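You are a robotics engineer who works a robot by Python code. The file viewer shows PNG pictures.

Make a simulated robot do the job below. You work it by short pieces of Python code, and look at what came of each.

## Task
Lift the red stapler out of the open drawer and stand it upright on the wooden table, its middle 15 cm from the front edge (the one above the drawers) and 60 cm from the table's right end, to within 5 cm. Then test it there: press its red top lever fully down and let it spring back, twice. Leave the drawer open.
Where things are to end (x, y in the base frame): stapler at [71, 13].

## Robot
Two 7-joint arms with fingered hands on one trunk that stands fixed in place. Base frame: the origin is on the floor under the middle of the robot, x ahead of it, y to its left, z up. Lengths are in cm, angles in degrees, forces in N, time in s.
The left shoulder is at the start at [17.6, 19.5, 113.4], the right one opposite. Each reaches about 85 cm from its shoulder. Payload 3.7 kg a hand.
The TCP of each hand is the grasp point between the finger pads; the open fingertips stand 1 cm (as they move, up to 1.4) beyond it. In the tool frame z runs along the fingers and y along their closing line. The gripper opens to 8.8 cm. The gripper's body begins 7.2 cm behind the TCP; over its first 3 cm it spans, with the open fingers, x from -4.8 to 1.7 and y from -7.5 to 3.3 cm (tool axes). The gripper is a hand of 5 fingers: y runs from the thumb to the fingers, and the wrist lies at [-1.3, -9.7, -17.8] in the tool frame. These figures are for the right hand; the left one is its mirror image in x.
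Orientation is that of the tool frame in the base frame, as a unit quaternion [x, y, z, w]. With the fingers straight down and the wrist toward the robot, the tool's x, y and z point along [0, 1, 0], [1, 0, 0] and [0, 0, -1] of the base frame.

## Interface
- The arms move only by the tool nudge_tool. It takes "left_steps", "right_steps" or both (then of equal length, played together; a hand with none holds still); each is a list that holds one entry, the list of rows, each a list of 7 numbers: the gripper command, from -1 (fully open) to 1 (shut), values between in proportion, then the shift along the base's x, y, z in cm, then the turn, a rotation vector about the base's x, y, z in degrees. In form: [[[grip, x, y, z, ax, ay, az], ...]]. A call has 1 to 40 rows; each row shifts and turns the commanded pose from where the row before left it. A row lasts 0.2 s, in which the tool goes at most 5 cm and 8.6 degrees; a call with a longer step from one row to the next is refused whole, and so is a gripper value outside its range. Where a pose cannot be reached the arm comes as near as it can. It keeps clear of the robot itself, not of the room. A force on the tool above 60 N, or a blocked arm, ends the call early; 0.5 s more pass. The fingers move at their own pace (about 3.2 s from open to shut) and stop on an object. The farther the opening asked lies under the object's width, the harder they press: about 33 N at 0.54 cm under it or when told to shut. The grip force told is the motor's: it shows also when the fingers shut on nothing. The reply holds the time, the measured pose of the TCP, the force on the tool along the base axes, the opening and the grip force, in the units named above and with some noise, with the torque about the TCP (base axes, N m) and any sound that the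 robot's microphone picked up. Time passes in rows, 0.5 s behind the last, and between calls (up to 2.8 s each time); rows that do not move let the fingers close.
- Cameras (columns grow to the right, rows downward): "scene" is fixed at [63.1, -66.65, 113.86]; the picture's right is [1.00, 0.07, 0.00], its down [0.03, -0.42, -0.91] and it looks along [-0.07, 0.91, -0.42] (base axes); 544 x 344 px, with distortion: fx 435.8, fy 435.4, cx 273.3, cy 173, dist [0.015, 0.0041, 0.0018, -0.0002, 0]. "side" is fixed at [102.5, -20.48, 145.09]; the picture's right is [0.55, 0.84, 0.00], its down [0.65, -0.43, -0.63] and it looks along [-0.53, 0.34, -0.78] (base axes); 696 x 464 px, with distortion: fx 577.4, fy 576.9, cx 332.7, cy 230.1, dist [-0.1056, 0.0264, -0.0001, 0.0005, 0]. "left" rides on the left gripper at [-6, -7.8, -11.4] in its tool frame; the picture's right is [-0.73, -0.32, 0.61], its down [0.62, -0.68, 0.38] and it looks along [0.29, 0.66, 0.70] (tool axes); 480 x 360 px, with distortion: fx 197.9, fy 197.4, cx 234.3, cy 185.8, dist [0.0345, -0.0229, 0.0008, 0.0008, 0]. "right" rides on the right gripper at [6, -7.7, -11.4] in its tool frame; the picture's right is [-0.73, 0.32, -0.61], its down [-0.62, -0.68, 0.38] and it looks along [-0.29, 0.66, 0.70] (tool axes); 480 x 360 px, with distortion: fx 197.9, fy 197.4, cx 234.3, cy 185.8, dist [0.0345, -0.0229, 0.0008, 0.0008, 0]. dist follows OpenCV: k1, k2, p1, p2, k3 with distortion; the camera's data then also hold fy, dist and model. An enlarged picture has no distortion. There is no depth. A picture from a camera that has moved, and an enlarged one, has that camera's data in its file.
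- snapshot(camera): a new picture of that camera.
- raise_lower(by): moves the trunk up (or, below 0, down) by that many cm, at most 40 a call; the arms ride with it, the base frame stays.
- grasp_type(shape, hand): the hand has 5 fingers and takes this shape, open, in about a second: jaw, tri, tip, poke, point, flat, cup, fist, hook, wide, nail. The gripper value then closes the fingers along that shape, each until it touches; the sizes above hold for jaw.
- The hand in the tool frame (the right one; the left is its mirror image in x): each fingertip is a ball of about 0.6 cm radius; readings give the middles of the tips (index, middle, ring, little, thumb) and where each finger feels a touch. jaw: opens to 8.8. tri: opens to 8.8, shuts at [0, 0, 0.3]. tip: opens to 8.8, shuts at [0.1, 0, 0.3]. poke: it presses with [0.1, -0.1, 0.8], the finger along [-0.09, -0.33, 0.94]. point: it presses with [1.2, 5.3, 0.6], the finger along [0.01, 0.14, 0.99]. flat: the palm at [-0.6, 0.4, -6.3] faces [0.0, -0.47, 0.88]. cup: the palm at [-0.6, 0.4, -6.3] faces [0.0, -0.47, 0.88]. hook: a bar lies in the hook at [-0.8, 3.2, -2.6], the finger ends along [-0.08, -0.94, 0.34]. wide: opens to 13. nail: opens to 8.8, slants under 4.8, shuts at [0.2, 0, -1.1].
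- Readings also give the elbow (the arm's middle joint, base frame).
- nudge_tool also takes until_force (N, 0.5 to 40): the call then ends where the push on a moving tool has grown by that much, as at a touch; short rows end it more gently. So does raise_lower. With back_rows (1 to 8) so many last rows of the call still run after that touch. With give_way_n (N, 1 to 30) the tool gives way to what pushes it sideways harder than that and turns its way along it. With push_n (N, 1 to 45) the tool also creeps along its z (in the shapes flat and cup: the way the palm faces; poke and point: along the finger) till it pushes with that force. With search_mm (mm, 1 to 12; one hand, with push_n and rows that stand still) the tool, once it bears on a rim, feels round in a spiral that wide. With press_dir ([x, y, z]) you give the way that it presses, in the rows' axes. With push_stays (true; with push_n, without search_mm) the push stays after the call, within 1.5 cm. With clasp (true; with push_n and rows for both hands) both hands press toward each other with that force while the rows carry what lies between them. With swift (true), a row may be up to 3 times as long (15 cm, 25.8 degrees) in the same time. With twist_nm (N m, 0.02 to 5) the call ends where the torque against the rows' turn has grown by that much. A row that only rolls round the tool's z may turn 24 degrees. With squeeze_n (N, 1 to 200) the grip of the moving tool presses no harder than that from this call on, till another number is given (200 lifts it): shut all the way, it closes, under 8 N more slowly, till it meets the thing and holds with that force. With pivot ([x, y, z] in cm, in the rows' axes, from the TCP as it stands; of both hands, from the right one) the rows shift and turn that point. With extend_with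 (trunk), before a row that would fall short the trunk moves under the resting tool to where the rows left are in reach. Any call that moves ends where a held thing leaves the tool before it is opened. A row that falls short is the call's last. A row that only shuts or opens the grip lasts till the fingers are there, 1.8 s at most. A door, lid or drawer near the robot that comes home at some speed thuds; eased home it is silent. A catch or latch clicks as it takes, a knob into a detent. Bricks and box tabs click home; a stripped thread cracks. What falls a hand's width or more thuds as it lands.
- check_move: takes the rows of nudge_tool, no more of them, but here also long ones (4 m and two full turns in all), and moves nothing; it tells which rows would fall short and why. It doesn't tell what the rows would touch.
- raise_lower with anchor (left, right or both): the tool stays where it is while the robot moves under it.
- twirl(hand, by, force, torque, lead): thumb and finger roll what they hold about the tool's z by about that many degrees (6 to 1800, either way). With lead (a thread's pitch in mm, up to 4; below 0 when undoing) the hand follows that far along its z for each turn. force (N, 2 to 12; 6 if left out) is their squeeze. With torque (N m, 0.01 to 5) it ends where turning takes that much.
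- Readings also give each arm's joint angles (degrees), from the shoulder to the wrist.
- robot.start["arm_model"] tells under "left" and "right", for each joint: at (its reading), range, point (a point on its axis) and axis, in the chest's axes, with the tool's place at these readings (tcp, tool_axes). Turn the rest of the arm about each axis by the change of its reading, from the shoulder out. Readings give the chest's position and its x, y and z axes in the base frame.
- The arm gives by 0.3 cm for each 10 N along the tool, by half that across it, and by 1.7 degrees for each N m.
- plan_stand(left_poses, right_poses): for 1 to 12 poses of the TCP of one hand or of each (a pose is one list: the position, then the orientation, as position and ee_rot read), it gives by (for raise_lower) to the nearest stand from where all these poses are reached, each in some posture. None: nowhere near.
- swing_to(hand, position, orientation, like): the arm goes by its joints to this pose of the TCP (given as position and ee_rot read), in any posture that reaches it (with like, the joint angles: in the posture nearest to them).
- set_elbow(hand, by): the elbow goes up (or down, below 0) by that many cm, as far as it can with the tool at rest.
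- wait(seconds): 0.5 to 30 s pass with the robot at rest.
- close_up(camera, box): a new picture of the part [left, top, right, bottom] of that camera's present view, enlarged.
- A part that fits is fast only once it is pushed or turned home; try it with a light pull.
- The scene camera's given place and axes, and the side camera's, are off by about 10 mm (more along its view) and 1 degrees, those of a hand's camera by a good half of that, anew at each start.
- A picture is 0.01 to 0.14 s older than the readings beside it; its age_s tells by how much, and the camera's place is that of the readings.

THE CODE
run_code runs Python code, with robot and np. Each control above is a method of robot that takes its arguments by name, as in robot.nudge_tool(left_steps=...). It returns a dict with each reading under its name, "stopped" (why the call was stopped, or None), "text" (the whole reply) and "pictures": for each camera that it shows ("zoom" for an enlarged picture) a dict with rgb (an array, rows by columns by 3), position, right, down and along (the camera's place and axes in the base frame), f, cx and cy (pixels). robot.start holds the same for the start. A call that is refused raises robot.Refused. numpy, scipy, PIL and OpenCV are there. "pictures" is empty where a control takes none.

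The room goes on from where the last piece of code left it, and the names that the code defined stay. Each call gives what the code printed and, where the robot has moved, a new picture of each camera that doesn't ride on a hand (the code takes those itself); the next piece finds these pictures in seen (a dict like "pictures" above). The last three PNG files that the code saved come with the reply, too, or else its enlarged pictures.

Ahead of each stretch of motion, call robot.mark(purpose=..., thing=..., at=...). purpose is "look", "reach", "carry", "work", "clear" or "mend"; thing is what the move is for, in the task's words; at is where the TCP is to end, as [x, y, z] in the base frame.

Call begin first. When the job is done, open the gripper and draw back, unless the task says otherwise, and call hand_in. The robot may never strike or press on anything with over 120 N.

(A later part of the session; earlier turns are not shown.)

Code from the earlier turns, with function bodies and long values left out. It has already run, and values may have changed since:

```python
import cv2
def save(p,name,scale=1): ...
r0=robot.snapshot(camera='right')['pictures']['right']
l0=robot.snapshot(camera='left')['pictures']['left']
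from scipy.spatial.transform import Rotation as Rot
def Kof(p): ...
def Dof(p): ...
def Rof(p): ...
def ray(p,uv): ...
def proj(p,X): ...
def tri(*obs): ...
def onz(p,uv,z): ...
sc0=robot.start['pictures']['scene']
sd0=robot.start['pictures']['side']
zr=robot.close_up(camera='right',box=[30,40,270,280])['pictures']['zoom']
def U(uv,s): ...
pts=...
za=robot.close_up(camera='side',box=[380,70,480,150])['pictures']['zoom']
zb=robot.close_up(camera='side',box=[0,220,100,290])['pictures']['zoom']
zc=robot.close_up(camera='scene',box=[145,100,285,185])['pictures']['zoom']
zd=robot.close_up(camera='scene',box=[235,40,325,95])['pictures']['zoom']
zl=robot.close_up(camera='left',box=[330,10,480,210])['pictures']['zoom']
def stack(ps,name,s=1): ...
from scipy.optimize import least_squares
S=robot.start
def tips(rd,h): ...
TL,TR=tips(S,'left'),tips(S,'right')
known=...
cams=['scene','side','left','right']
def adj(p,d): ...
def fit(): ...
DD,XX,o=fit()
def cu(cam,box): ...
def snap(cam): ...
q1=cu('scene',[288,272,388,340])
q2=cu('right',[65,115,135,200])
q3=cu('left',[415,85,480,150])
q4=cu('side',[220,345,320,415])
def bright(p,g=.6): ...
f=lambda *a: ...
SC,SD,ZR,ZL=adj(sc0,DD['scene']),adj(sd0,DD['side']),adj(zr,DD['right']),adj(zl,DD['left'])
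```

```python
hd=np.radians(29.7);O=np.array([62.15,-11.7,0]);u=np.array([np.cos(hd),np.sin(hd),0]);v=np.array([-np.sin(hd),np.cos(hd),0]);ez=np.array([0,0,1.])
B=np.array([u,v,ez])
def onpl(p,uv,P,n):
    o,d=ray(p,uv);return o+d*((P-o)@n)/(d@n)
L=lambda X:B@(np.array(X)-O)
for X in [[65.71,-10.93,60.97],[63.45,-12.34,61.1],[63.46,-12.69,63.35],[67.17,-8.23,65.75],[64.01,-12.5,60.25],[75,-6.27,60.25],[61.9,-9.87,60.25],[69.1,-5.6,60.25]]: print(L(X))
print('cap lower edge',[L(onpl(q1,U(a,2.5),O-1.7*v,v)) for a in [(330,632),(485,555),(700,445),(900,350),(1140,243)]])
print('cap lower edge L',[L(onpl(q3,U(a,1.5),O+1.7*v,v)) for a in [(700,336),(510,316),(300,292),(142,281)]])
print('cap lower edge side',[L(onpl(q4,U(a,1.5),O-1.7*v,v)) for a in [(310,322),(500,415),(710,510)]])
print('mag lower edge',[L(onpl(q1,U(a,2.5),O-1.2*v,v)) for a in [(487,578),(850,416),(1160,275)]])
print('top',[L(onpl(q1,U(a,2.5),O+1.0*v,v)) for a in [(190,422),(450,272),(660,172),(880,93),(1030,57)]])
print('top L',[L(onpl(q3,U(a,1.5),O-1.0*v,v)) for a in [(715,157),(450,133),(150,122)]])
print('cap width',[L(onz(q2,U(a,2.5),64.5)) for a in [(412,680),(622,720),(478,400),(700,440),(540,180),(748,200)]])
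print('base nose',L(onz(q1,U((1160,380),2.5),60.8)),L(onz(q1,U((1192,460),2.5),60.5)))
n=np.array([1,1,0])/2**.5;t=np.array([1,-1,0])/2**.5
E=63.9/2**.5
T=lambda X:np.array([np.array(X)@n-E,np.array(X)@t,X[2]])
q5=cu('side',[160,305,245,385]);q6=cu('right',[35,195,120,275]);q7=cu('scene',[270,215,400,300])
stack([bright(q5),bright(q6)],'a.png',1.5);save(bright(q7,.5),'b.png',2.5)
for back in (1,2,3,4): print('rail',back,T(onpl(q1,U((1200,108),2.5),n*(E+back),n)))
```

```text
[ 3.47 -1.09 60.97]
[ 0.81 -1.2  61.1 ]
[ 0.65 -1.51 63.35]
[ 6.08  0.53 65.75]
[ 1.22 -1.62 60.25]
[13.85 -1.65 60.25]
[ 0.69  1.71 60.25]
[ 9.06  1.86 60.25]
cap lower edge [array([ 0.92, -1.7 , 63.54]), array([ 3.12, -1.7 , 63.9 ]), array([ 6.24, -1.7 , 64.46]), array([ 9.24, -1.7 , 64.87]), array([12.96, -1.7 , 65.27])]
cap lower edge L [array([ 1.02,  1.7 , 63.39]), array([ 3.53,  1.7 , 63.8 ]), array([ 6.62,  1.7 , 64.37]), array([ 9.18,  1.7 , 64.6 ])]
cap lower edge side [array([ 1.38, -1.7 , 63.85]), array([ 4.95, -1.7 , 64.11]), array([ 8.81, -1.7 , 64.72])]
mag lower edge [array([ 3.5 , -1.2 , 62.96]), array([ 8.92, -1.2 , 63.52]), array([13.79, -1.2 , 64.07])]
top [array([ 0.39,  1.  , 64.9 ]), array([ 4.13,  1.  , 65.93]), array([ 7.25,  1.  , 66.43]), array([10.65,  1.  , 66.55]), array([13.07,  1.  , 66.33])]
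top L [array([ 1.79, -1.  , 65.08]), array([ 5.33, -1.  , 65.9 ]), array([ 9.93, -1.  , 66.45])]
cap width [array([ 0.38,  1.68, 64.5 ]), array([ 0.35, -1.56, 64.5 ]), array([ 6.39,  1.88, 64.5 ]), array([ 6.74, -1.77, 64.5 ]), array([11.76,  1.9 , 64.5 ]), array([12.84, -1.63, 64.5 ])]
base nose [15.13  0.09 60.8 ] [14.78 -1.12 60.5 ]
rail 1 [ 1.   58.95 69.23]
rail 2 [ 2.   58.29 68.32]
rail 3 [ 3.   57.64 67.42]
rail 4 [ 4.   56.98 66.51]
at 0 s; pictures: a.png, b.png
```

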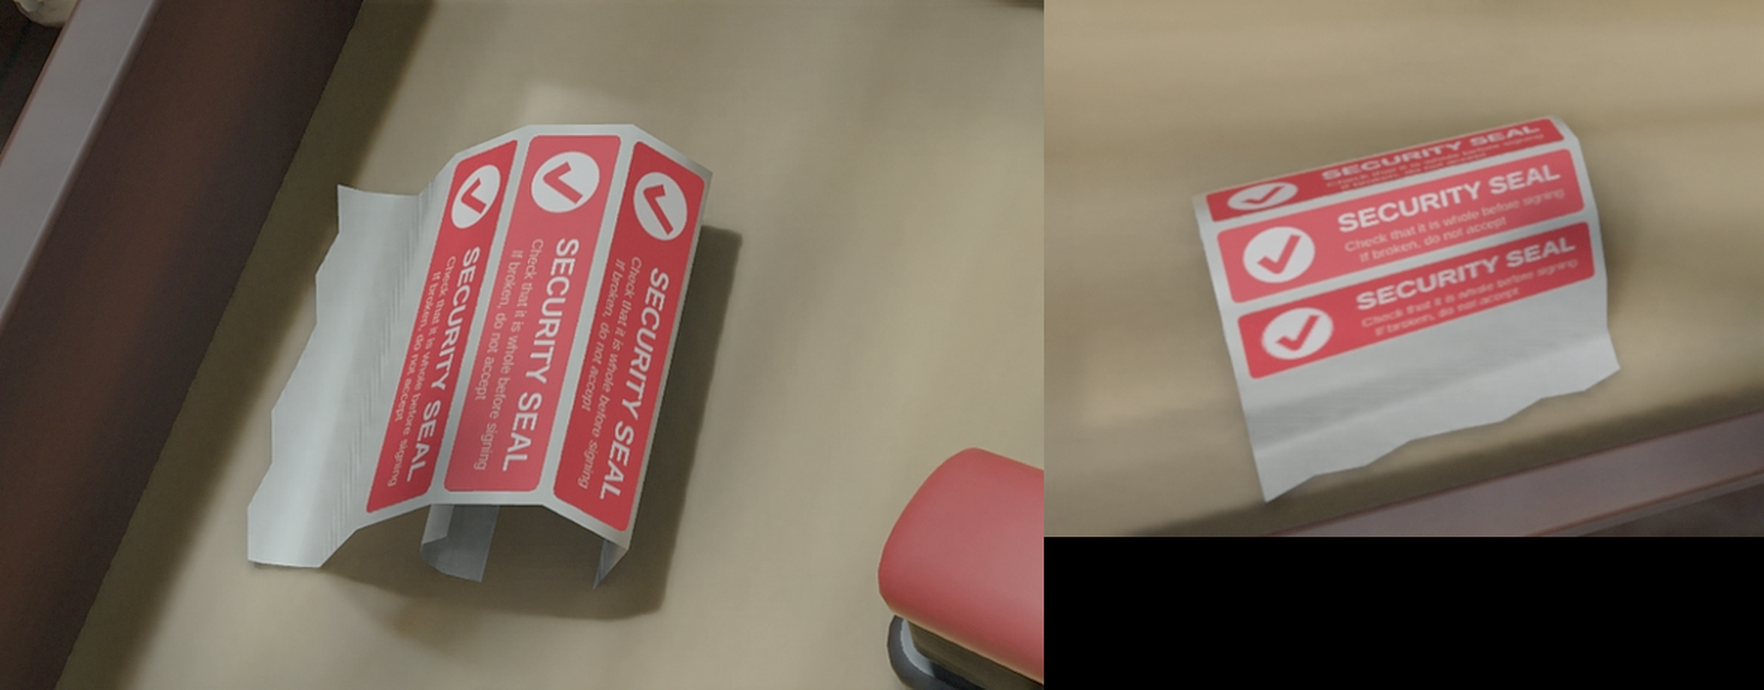

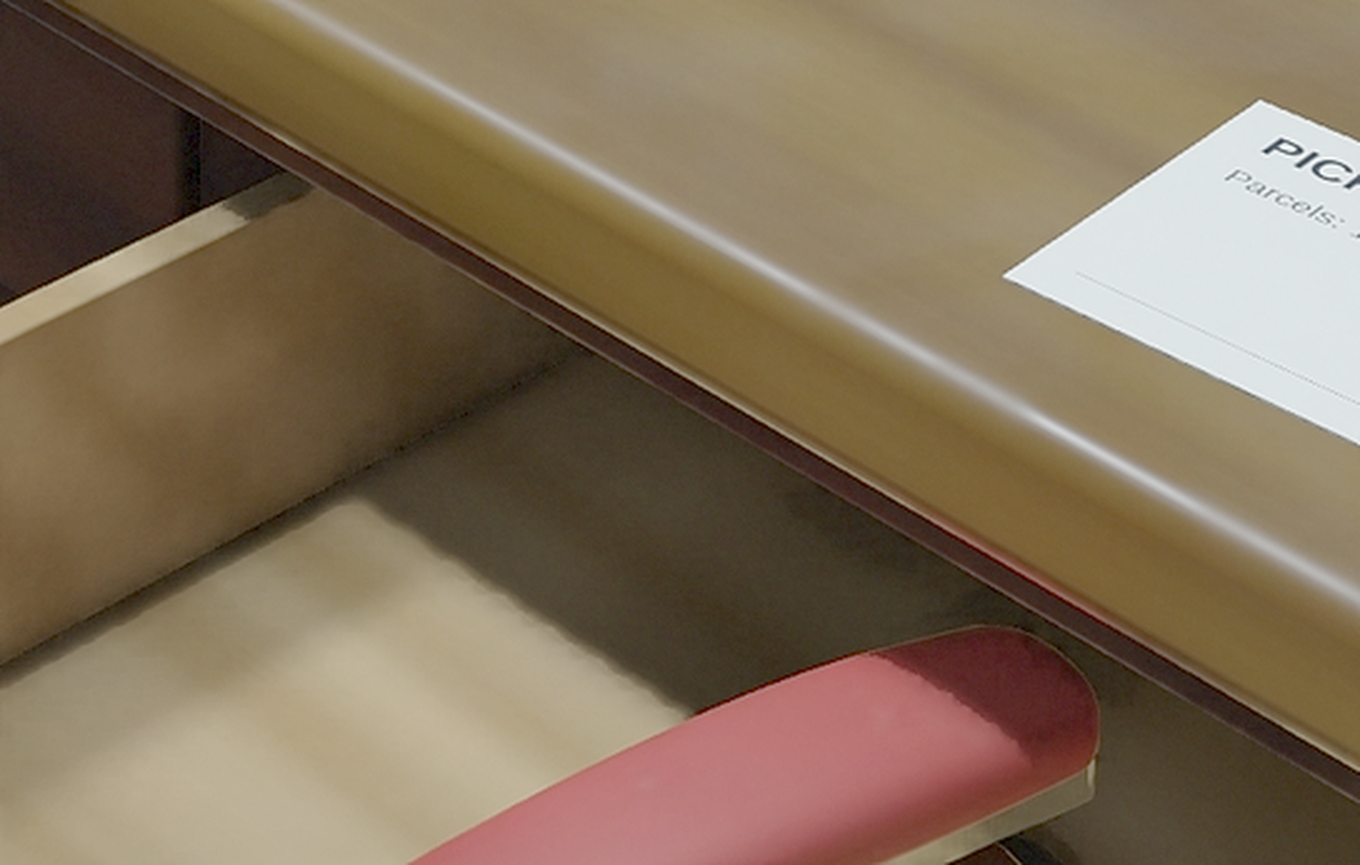

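```python
for a,b in [((566,181),(234,255)),((666,205),(215,197)),((476,197),(253,333)),((628,545),(515,117)),((545,503),(538,142)),((248,560),(576,369)),((338,186),(222,501))]:
    X,e=tri((q5,U(a,1.5)),(q6,U(b,1.5)));print(T(X),e)
from scipy.spatial.transform import Slerp
from scipy.special import comb
def handR(head,tilt):
    # left hand over a stapler of that heading; fingers lean toward its nose by tilt
    h=np.radians(head);uu=np.array([np.cos(h),np.sin(h),0]);vv=np.array([-np.sin(h),np.cos(h),0]);a=np.radians(tilt)
    z=-ez*np.cos(a)+uu*np.sin(a);y=-vv;return Rot.from_matrix(np.array([np.cross(y,z),y,z]).T)
ease=lambda s:s*s*(3-2*s)
def bez(P,s):
    P=np.array(P,float);k=len(P)-1;return sum(comb(k,i)*s**i*(1-s)**(k-i)*P[i] for i in range(k+1))
def curve(P,R0,R1,g0,g1,N,r0=0,r1=1):
    sl=Slerp([0,1],Rot.concatenate([R0,R1]));out=[]
    for i in range(1,N+1):
        s=i/N;out.append((bez(P,ease(s)),sl(ease(np.clip((s-r0)/(r1-r0),0,1))),g0+(g1-g0)*min(1,1.5*s)))
    return out
def rows(p,R,way):
    out=[]
    for q,Q,g in way:
        out.append([float(g),*map(float,q-p),*map(float,np.degrees((Q*R.inv()).as_rotvec()))]);p,R=q,Q
    return out
def pose(rd,h='left'): return np.array(rd[h+'_position']),Rot.from_quat(rd[h+'_ee_rot'])
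p0,R0=pose(S)
RG=handR(29.7,18);PG=O+5.3*u+ez*65.1
zt=RG.apply([0,0,1]);PP=PG-7*zt
way=curve([p0,p0+[3,-14,0],PP-16*zt,PP],R0,RG,-1,-.5,16,0,.9)
rw=rows(p0,R0,way);print(np.array(rw));print([T(w[0]) for w in way])
print(PG,PP)
print(robot.check_move(left_steps=[rw+rows(PP,RG,[(PG,RG,-.5),(PG-7*n+3*ez,handR(29.7,8),0),(PG-7*n+18*ez,RG,0),(np.array([69,12,83]),RG,0),(np.array([69,12,78.7]),RG,0)])])['text'])
```

```text
[-17.99  46.95  63.47] [0.07 0.07]
[-16.22  46.62  62.63] [0.08 0.08]
[-19.89  47.24  62.64] [0.06 0.06]
[-14.73  53.3   62.01] [0.13 0.13]
[-15.99  53.54  63.66] [0.15 0.15]
[-22.21  54.4   60.3 ] [0.07 0.07]
[-23.58  46.48  60.32] [0.07 0.07]
[[-0.95  0.1  -0.47 -0.    0.22 -0.13 -0.83]
 [-0.91  0.28 -1.37 -0.03  0.63 -0.37 -2.32]
 [-0.86  0.42 -2.18 -0.12  0.97 -0.57 -3.57]
 [-0.81  0.52 -2.92 -0.29  1.24 -0.73 -4.59]
 [-0.77  0.59 -3.51 -0.55  1.45 -0.85 -5.36]
 [-0.72  0.64 -3.91 -0.89  1.59 -0.93 -5.89]
 [-0.67  0.67 -4.04 -1.28  1.67 -0.98 -6.18]
 [-0.62  0.71 -3.89 -1.69  1.68 -0.98 -6.23]
 [-0.58  0.74 -3.46 -2.09  1.63 -0.95 -6.03]
 [-0.53  0.77 -2.81 -2.42  1.51 -0.89 -5.6 ]
 [-0.5   0.78 -2.02 -2.63  1.33 -0.78 -4.92]
 [-0.5   0.77 -1.23 -2.66  1.08 -0.63 -4.01]
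 [-0.5   0.7  -0.54 -2.49  0.77 -0.45 -2.85]
 [-0.5   0.58 -0.08 -2.07  0.39 -0.23 -1.45]
 [-0.5   0.39  0.12 -1.4   0.04 -0.02 -0.14]
 [-0.5   0.14  0.07 -0.51  0.    0.    0.  ]]
[array([ 9.83, 24.43, 92.88]), array([ 9.06, 25.59, 92.85]), array([ 7.81, 27.43, 92.73]), array([ 6.11, 29.86, 92.43]), array([ 4.05, 32.75, 91.88]), array([ 1.73, 35.96, 91.  ]), array([-0.65, 39.3 , 89.72]), array([-2.9 , 42.55, 88.03]), array([-4.83, 45.53, 85.93]), array([-6.27, 48.06, 83.51]), array([-7.15, 50.04, 80.89]), array([-7.47, 51.45, 78.22]), array([-7.36, 52.33, 75.74]), array([-7.  , 52.8 , 73.67]), array([-6.64, 53.  , 72.27]), array([-6.48, 53.05, 71.76])]
[66.75 -9.07 65.1 ] [ 64.87 -10.15  71.76]
every row is in reach
left fingertips at the last pose, as now bent (base frame): [[71.1, 7.5, 78.4], [72.4, 8.1, 78.7], [73.5, 8.7, 79.4], [74.0, 9.3, 81.4], [66.6, 16.4, 78.6]]
at 0 s; pictures: scene, side
```

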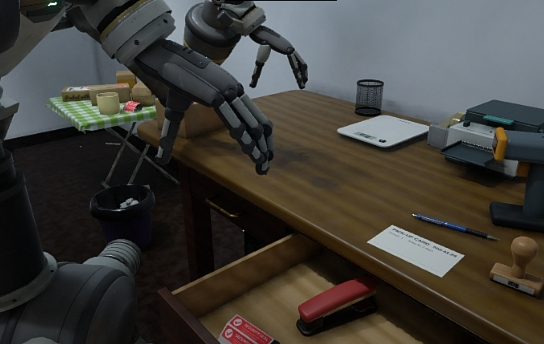

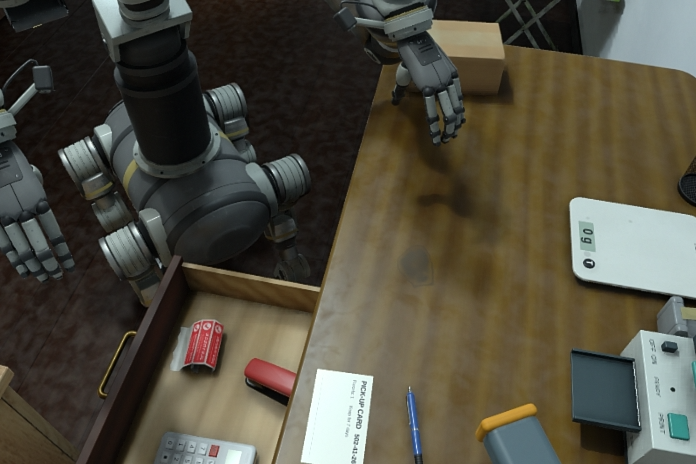

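```python
for a in [(1243,234),(1030,228)]: print(onz(SD,U(a,2.5),73.56))
for a in [(560,416),(476,388),(680,382)]: print(onz(SC,U(a,3),73.56))
c=onz(SD,U((1243,234),2.5),73.56)
for h in range(8,16): print(h,proj(SD,c+[0,0,h])*2.5)
sh=np.array([17.6,19.5,113.4])
for q,Q,g in [(p0,R0,0)]+way[::3]+[(PG,RG,0)]:
    w=q+Q.apply([1.3,-9.7,-17.8]);print(w,T(w),np.linalg.norm(w-sh))
print(np.linalg.norm(np.array(S['left_elbow'])-sh),np.linalg.norm(np.array(S['left_elbow'])-(p0+R0.apply([1.3,-9.7,-17.8]))))
```

```text
[41.11 56.97 73.56]
[31.37 42.67 73.56]
[30.24 42.04 73.56]
[20.24 49.22 73.56]
[39.23 52.21 73.56]
8 [[1263.58  150.  ]]
9 [[1266.39  138.98]]
10 [[1269.24  127.83]]
11 [[1272.12  116.53]]
12 [[1275.03  105.09]]
13 [[1277.97   93.5 ]]
14 [[1280.95   81.76]]
15 [[1283.97   69.86]]
[ 46.39  23.35 110.7 ] [  4.13  16.29 110.7 ] 29.173140767936484
[ 46.47  22.94 110.68] [  3.9   16.64 110.68] 29.201945590746174
[ 47.5   17.4  110.04] [  0.7   21.28 110.04] 30.15752305863247
[ 49.47   7.51 107.1 ] [ -4.89  29.67 107.1 ] 34.62968891467772
[ 52.27  -1.14 100.8 ] [ -9.03  37.76 100.8 ] 42.263536214222384
[55.15 -4.05 93.06] [-9.05 41.86 93.06] 48.76682511629759
[56.36 -3.83 89.09] [-8.04 42.57 89.09] 51.363529471986446
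[58.24 -2.76 82.43] [-5.95 43.14 82.43] 55.73673875590424
33.26214815672614 30.611147984515355
at 0 s; pictures: none, as the robot has not moved
```

```python
robot.mark(purpose='reach',thing='red stapler',at=list(map(float,PG)))
r=robot.nudge_tool(left_steps=[rw]);print(r['text'])
h1=snap('left');save(h1,'a.png',2.5)
s1=cu('scene',[230,170,430,344]);save(bright(s1),'b.png',2)
```

```text
time_s: 3.7
left_position: [64.9, -10.2, 71.94]
left_ee_rot: [0.956, 0.25, 0.151, -0.04]
left_wrist_force: [-0.1, -0.3, 0.8]
left_moment: [-0.02, -0.02, 0.0]
left_grip_width: 6.6
left_grasp_force: 0.0
left_shape: jaw
left_fingertips: [[-0.52, 3.92, 0.3], [0.89, 3.91, 0.28], [2.28, 4.02, 0.01], [3.55, 3.98, -1.22], [-0.05, -3.96, 0.27]]
left_joint angles: [63.8, 8.7, -62.6, 84.7, 21.4, -58.7, -3.1]
left_elbow: [39.44, 21.87, 88.32]
right_position: [53.34, -27.07, 96.88]
right_ee_rot: [0.707, 0.707, 0.001, 0.0]
right_wrist_force: [-0.4, 0.9, -0.4]
right_moment: [0.0, -0.01, -0.02]
right_grip_width: 8.79
right_grasp_force: 0.0
right_shape: jaw
right_fingertips: [[0.5, 4.87, 0.18], [-0.92, 5.05, 0.35], [-2.22, 5.11, -0.02], [-3.59, 4.84, -1.63], [-0.02, -4.96, 0.1]]
right_joint angles: [83.9, 82.5, -53.9, 140.4, -119.9, 75.9, -121.0]
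right_elbow: [24.33, -52.17, 111.27]
left joints allow a turn about the tool's z of: [100.0, -90.0]
trunk travel left (down, up): [-15.7, 25.8]
chest position: [15.88, 0.04, 114.26]
chest axes: [[0.9039, 0.0, -0.4278], [0.0, 1.0, 0.0], [0.4278, 0.0, 0.9039]]
at 4 s; pictures: scene, side, a.png, b.png
```

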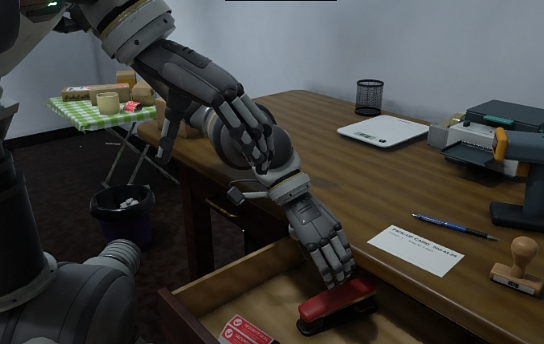

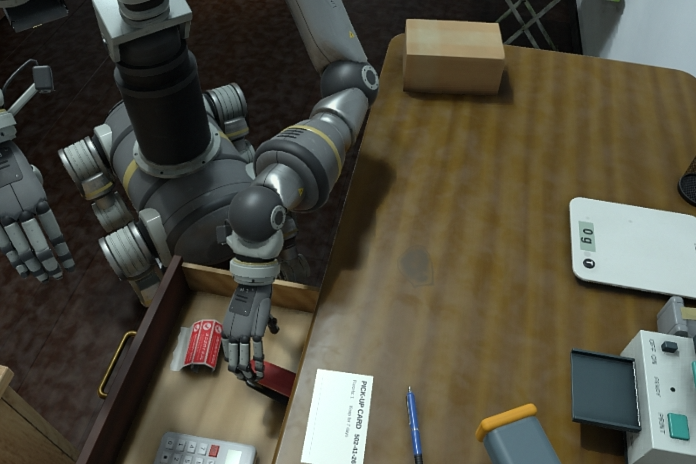

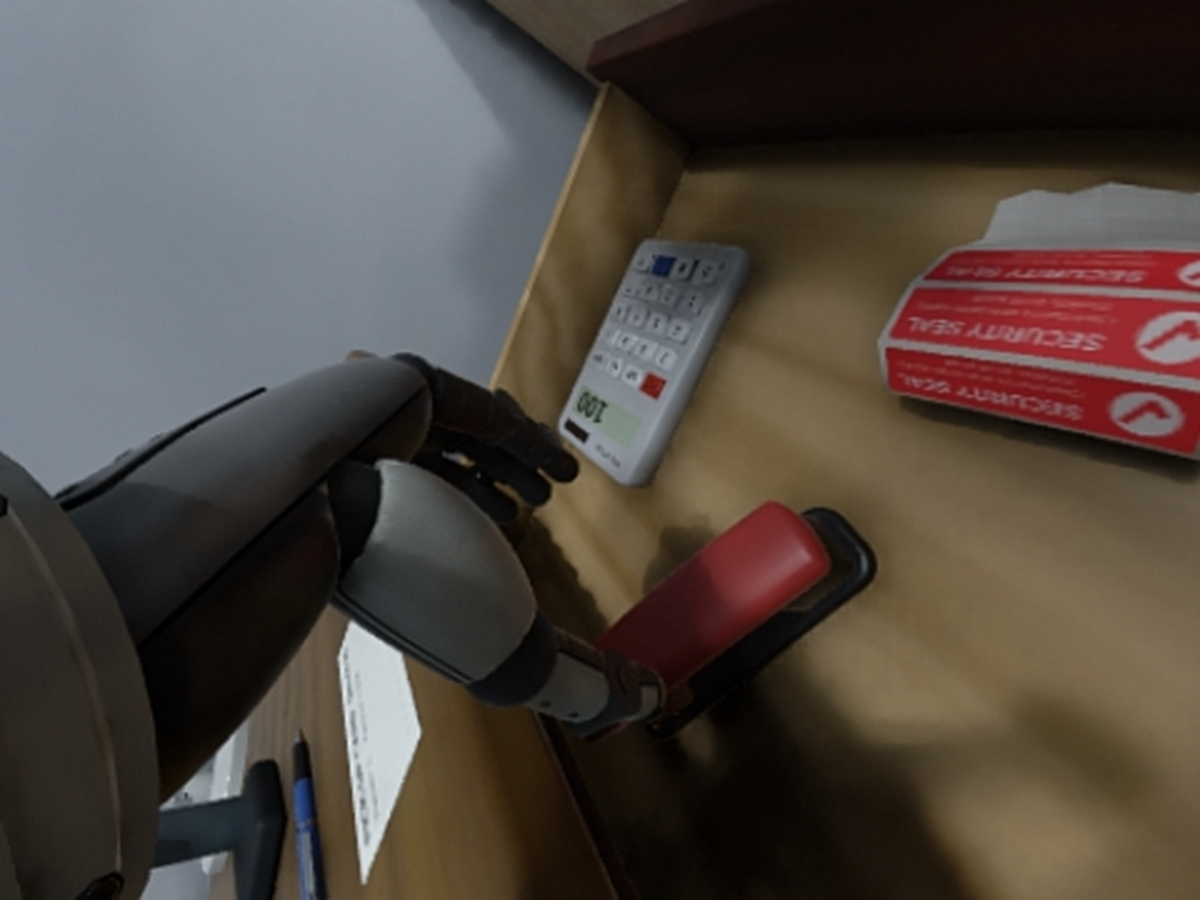

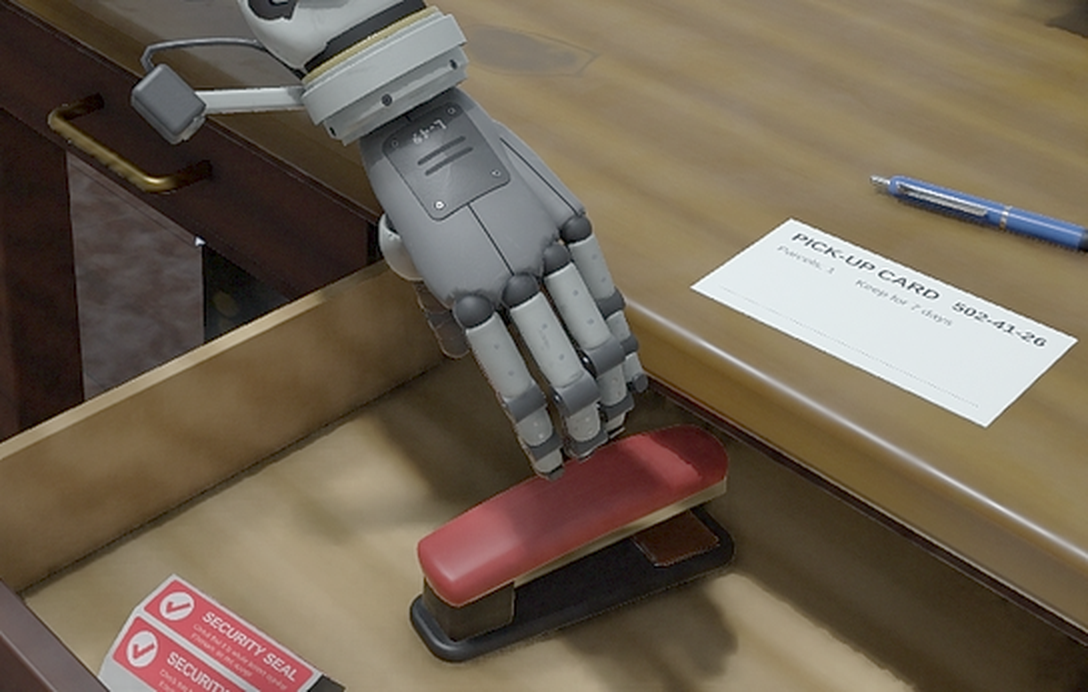

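```python
prof=[(0.7,63.45),(3.3,63.85),(6.4,64.4),(9.2,64.75),(13,65.2)]
ML=[[(s,w,z-60) for s,z in prof] for w in(-1.75,1.75)]
ML.append([(1,-1.75,.3),(14,-1.75,.3),(15,-.9,.3),(15,.9,.3),(14,1.75,.3),(1,1.75,.3),(0,.9,.3),(0,-.9,.3),(1,-1.75,.3)])
ML.append([(0.5,0,4.9),(4,0,5.8),(7,0,6.3),(10.5,0,6.5),(13,0,6.35)])
def over(p,Os,Rs,extra=(),s=2,g=.6):
    im=cv2.resize(bright(p,g)['rgb'],None,fx=s,fy=s,interpolation=cv2.INTER_CUBIC)
    for l in ML:
        uv=(proj(p,Os+Rs.apply(np.array(l)))+.5)*s-.5
        cv2.polylines(im,[np.round(uv).astype(np.int32)],False,(0,255,0),1,cv2.LINE_AA)
    for X in extra:
        uv=(proj(p,X)[0]+.5)*s-.5;rad=.6*p['f']*s/((X-p['position'])@p['along'])
        cv2.circle(im,tuple(np.round(uv).astype(int).tolist()),int(rad),(255,255,0),1,cv2.LINE_AA)
    return dict(rgb=im)
OS=O+60*ez;RS=Rot.from_euler('z',29.7,degrees=True)
h2=cu('left',[190,160,380,310]);s2=cu('scene',[280,240,400,340]);d2=cu('side',[210,305,330,410])
tl=tips(r,'left')
save(over(h2,OS,RS,tl,2.5,.5),'a.png');save(over(s2,OS,RS,tl),'b.png');save(over(d2,OS,RS,tl,1.5),'c.png')
```

```text
at 4 s; pictures: a.png, b.png, c.png
```

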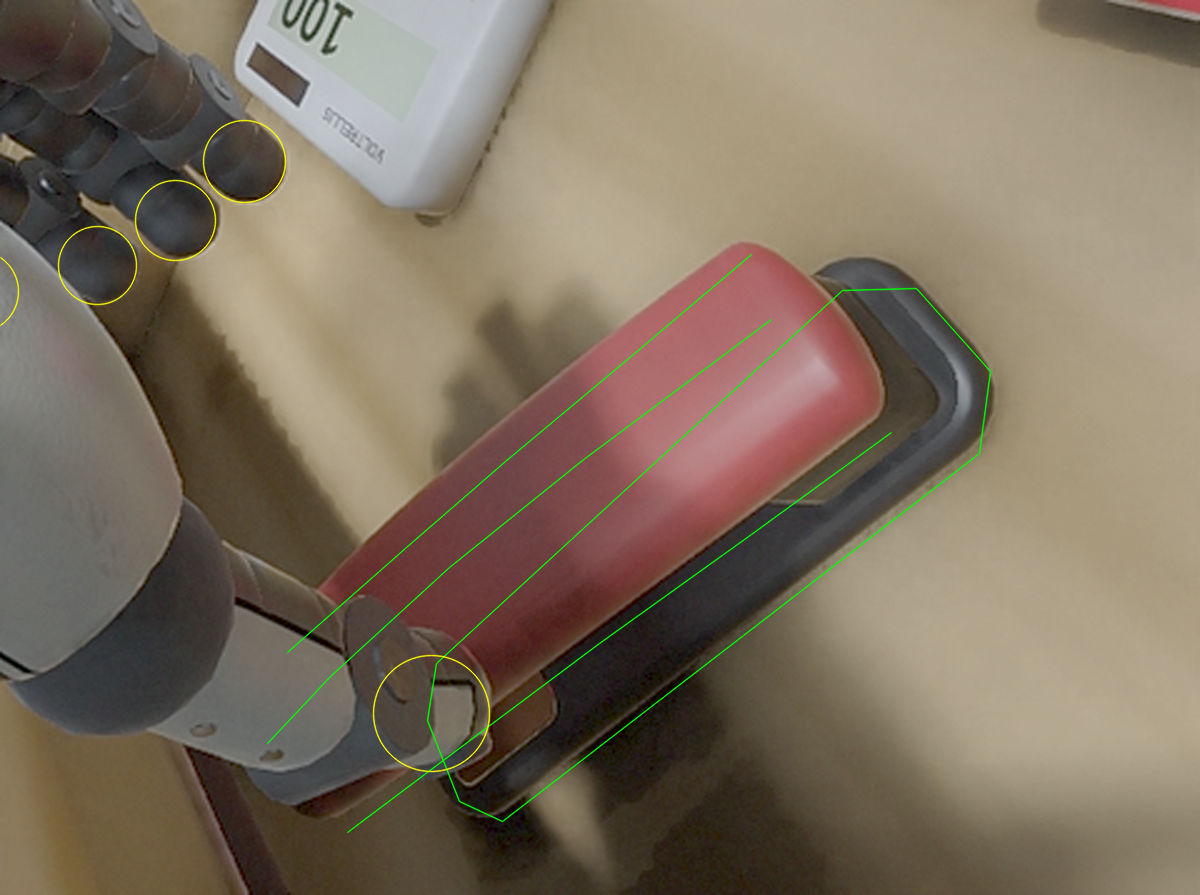

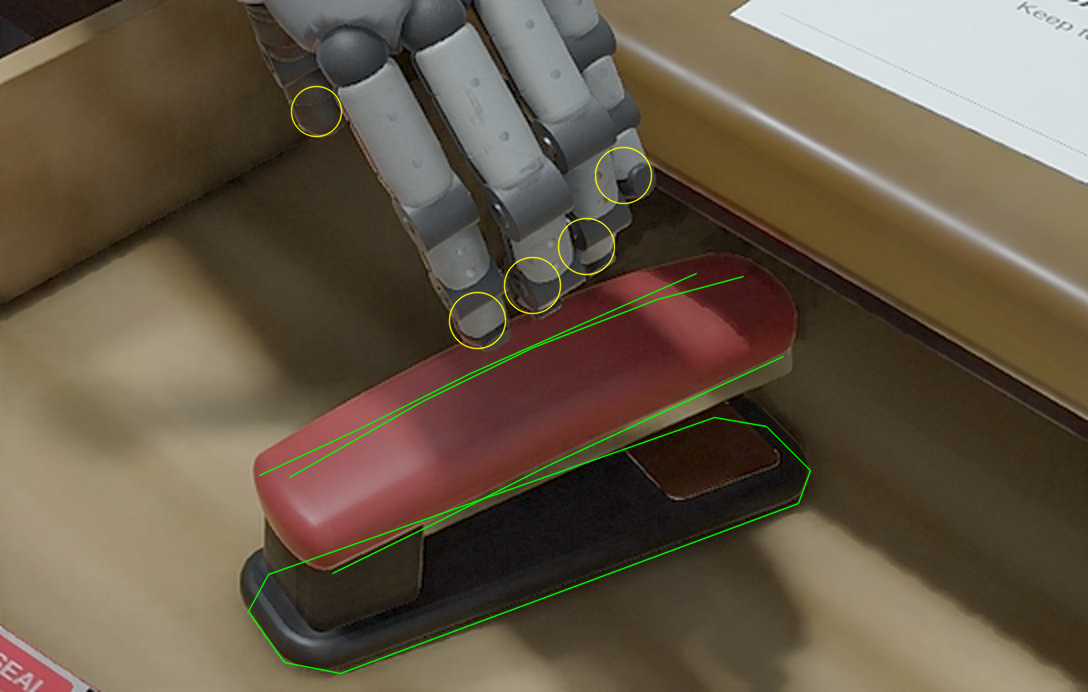

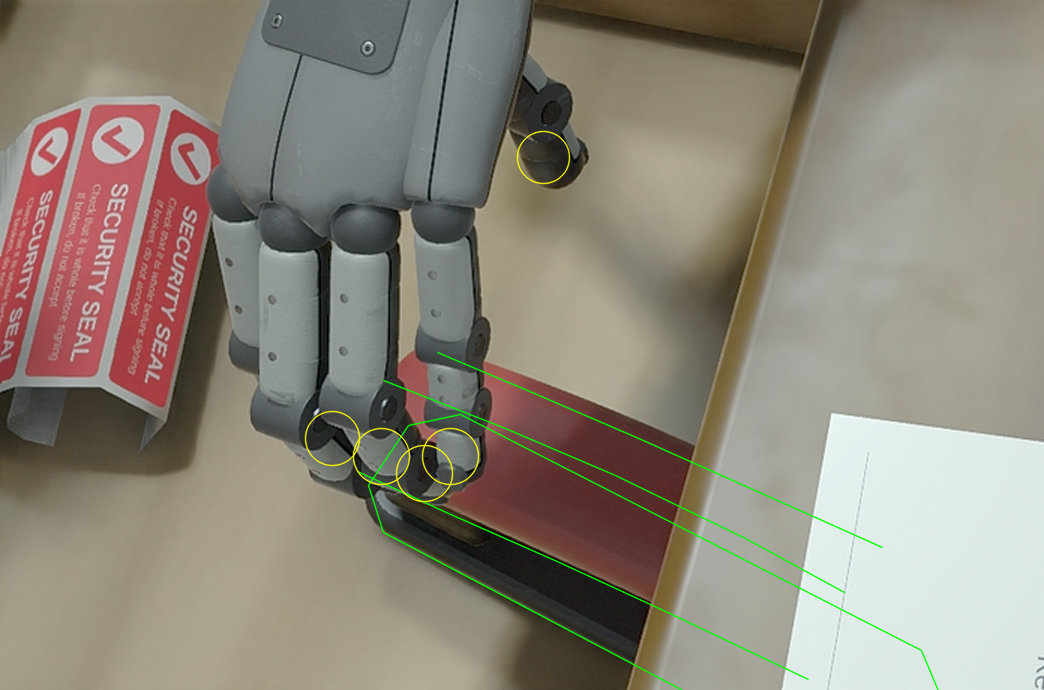

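```python
cmd=[PP.copy(),RG,-.5]
def go(way,**kw):
    global r
    rw=rows(cmd[0],cmd[1],way)
    r=robot.nudge_tool(left_steps=[rw],**kw)
    cmd[:]=list(way[-1])
    if r['stopped']: cmd[0],cmd[1]=pose(r)
    show(r);return r
def show(r):
    print('\n'.join(l for l in r['text'].split('\n') if not l.startswith(('right_','chest axes','trunk'))));print('stopped:',r['stopped'])
RG2=handR(29.7,16);PG=O+5.3*u+ez*64.7
go(curve([PP,PG],RG,RG2,-.5,-.25,7))
h2=cu('left',[170,130,400,320]);s2=cu('scene',[270,230,410,344]);d2=cu('side',[200,290,340,420])
tl=tips(r,'left');print([L(x) for x in tl])
save(bright(h2,.5),'a.png',2);save(bright(s2),'b.png',2);save(bright(d2),'c.png',1.5)
```

```text
time_s: 5.5
left_position: [66.82, -9.27, 64.79]
left_ee_rot: [0.958, 0.251, 0.134, -0.035]
left_wrist_force: [0.6, 0.2, -0.3]
left_moment: [-0.03, 0.01, 0.0]
left_grip_width: 5.58
left_grasp_force: 0.0
left_shape: jaw
left_fingertips: [[-0.44, 3.36, 0.32], [0.89, 3.32, 0.22], [2.3, 3.42, -0.01], [3.55, 3.58, -1.1], [0.07, -3.36, 0.32]]
left_joint angles: [62.7, 6.2, -63.0, 69.0, 25.2, -45.7, -8.9]
left_elbow: [38.78, 20.55, 87.58]
left joints allow a turn about the tool's z of: [70.0, -90.0]
chest position: [15.88, 0.04, 114.26]
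stopped: None
[array([ 4.91, -3.56, 64.36]), array([ 6.16, -3.53, 64.82]), array([ 7.45, -3.64, 65.43]), array([ 8.35, -3.8 , 66.82]), array([ 5.44,  3.16, 64.5 ])]
at 6 s; pictures: scene, side, a.png, b.png, c.png
```

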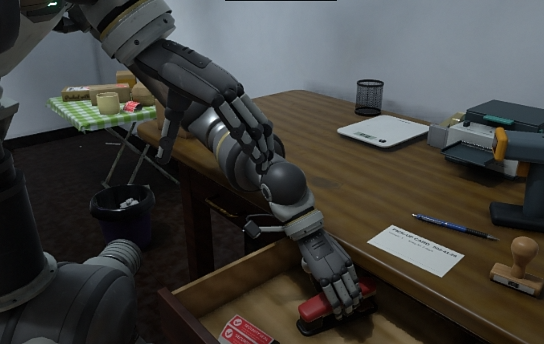

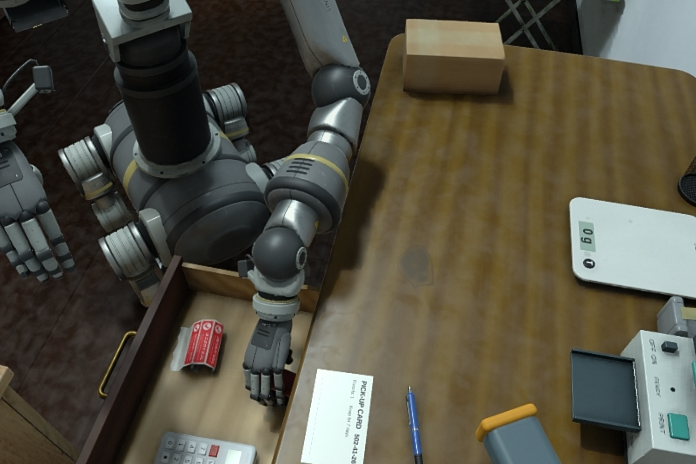

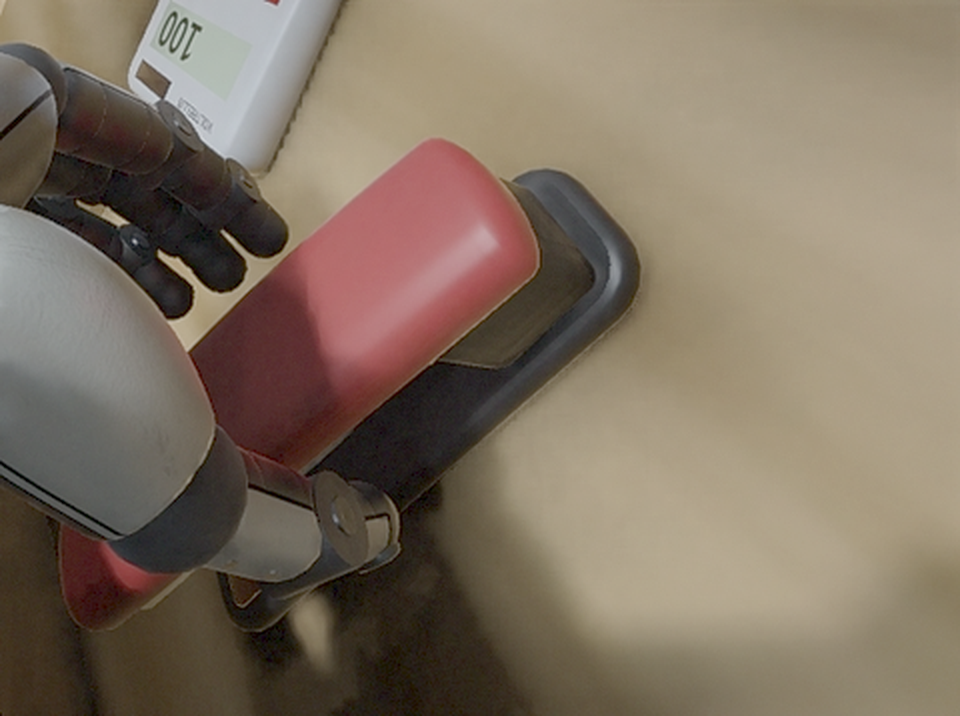

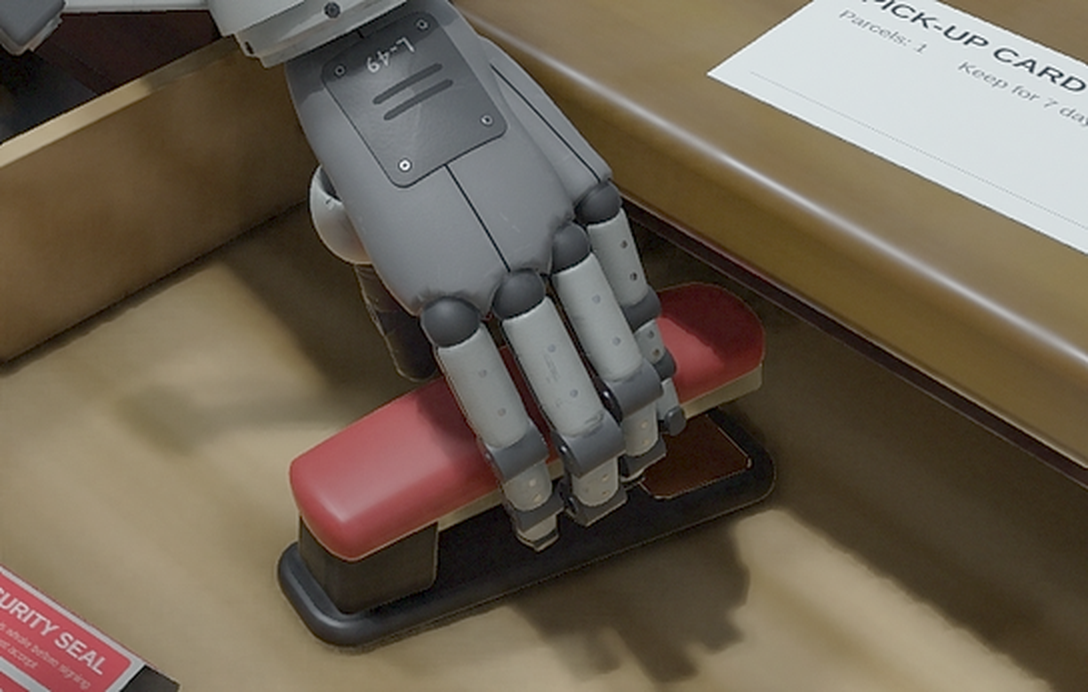

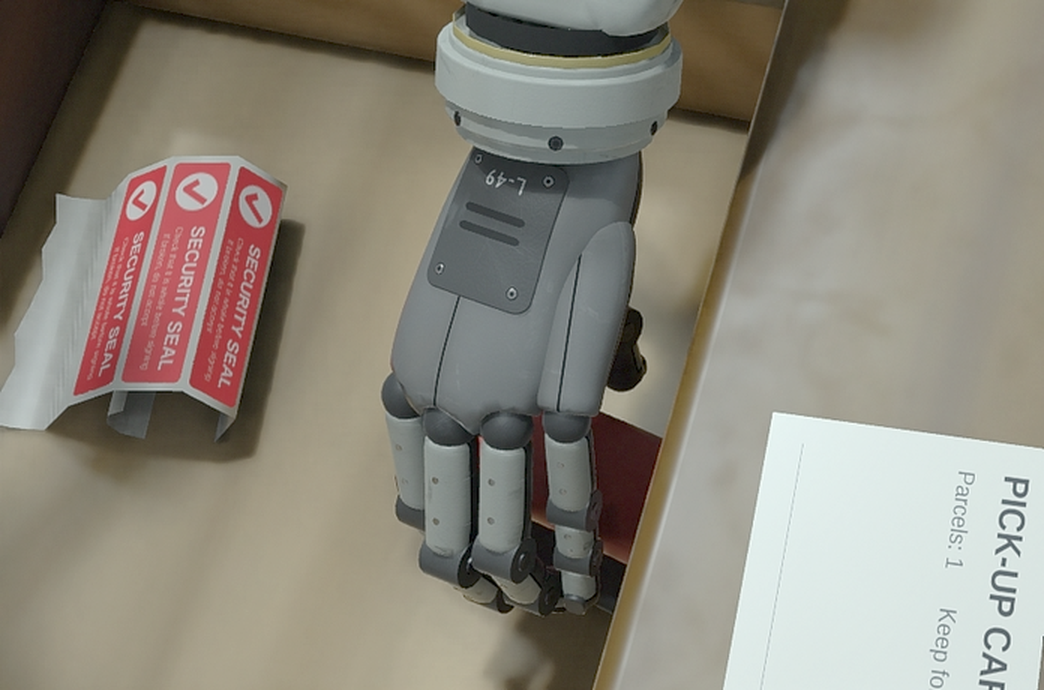

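```python
go([(PG,RG2,1)]*2,squeeze_n=28)
h3=cu('left',[170,130,400,320]);s3=cu('scene',[270,230,410,344])
tl=tips(r,'left');print([L(x) for x in tl])
save(bright(h3,.5),'a.png',2);save(bright(s3),'b.png',2)
```

```text
time_s: 7.6
left_position: [66.81, -9.06, 64.8]
left_ee_rot: [0.958, 0.251, 0.134, -0.036]
left_wrist_force: [1.7, -0.4, 0.6]
left_mean force: [0.1, -0.61, 0.38]
left_moment: [0.0, 0.0, 0.0]
left_grip_width: 2.37
left_grasp_force: 27.9
left_shape: jaw
left_fingertips: [[-0.56, 2.01, 0.31], [0.91, 2.02, 0.33], [2.3, 2.08, -0.06], [3.54, 1.5, -1.0], [-0.13, -2.04, 0.18]]
left_touch: [[-0.63, 1.67, 0.18], [0.88, 1.68, 0.32], [2.3, 1.7, 0.06], -, [-0.12, -1.83, 0.15]]
left_joint angles: [62.7, 6.3, -63.0, 69.0, 25.3, -45.7, -9.0]
left_elbow: [38.78, 20.55, 87.58]
left joints allow a turn about the tool's z of: [70.0, -90.0]
chest position: [15.88, 0.04, 114.26]
stopped: None
[array([ 4.89, -2.02, 64.34]), array([ 6.31, -2.04, 64.73]), array([ 7.54, -2.11, 65.49]), array([ 8.48, -1.54, 66.73]), array([ 5.29,  2.03, 64.59])]
at 8 s; pictures: scene, side, a.png, b.png
```

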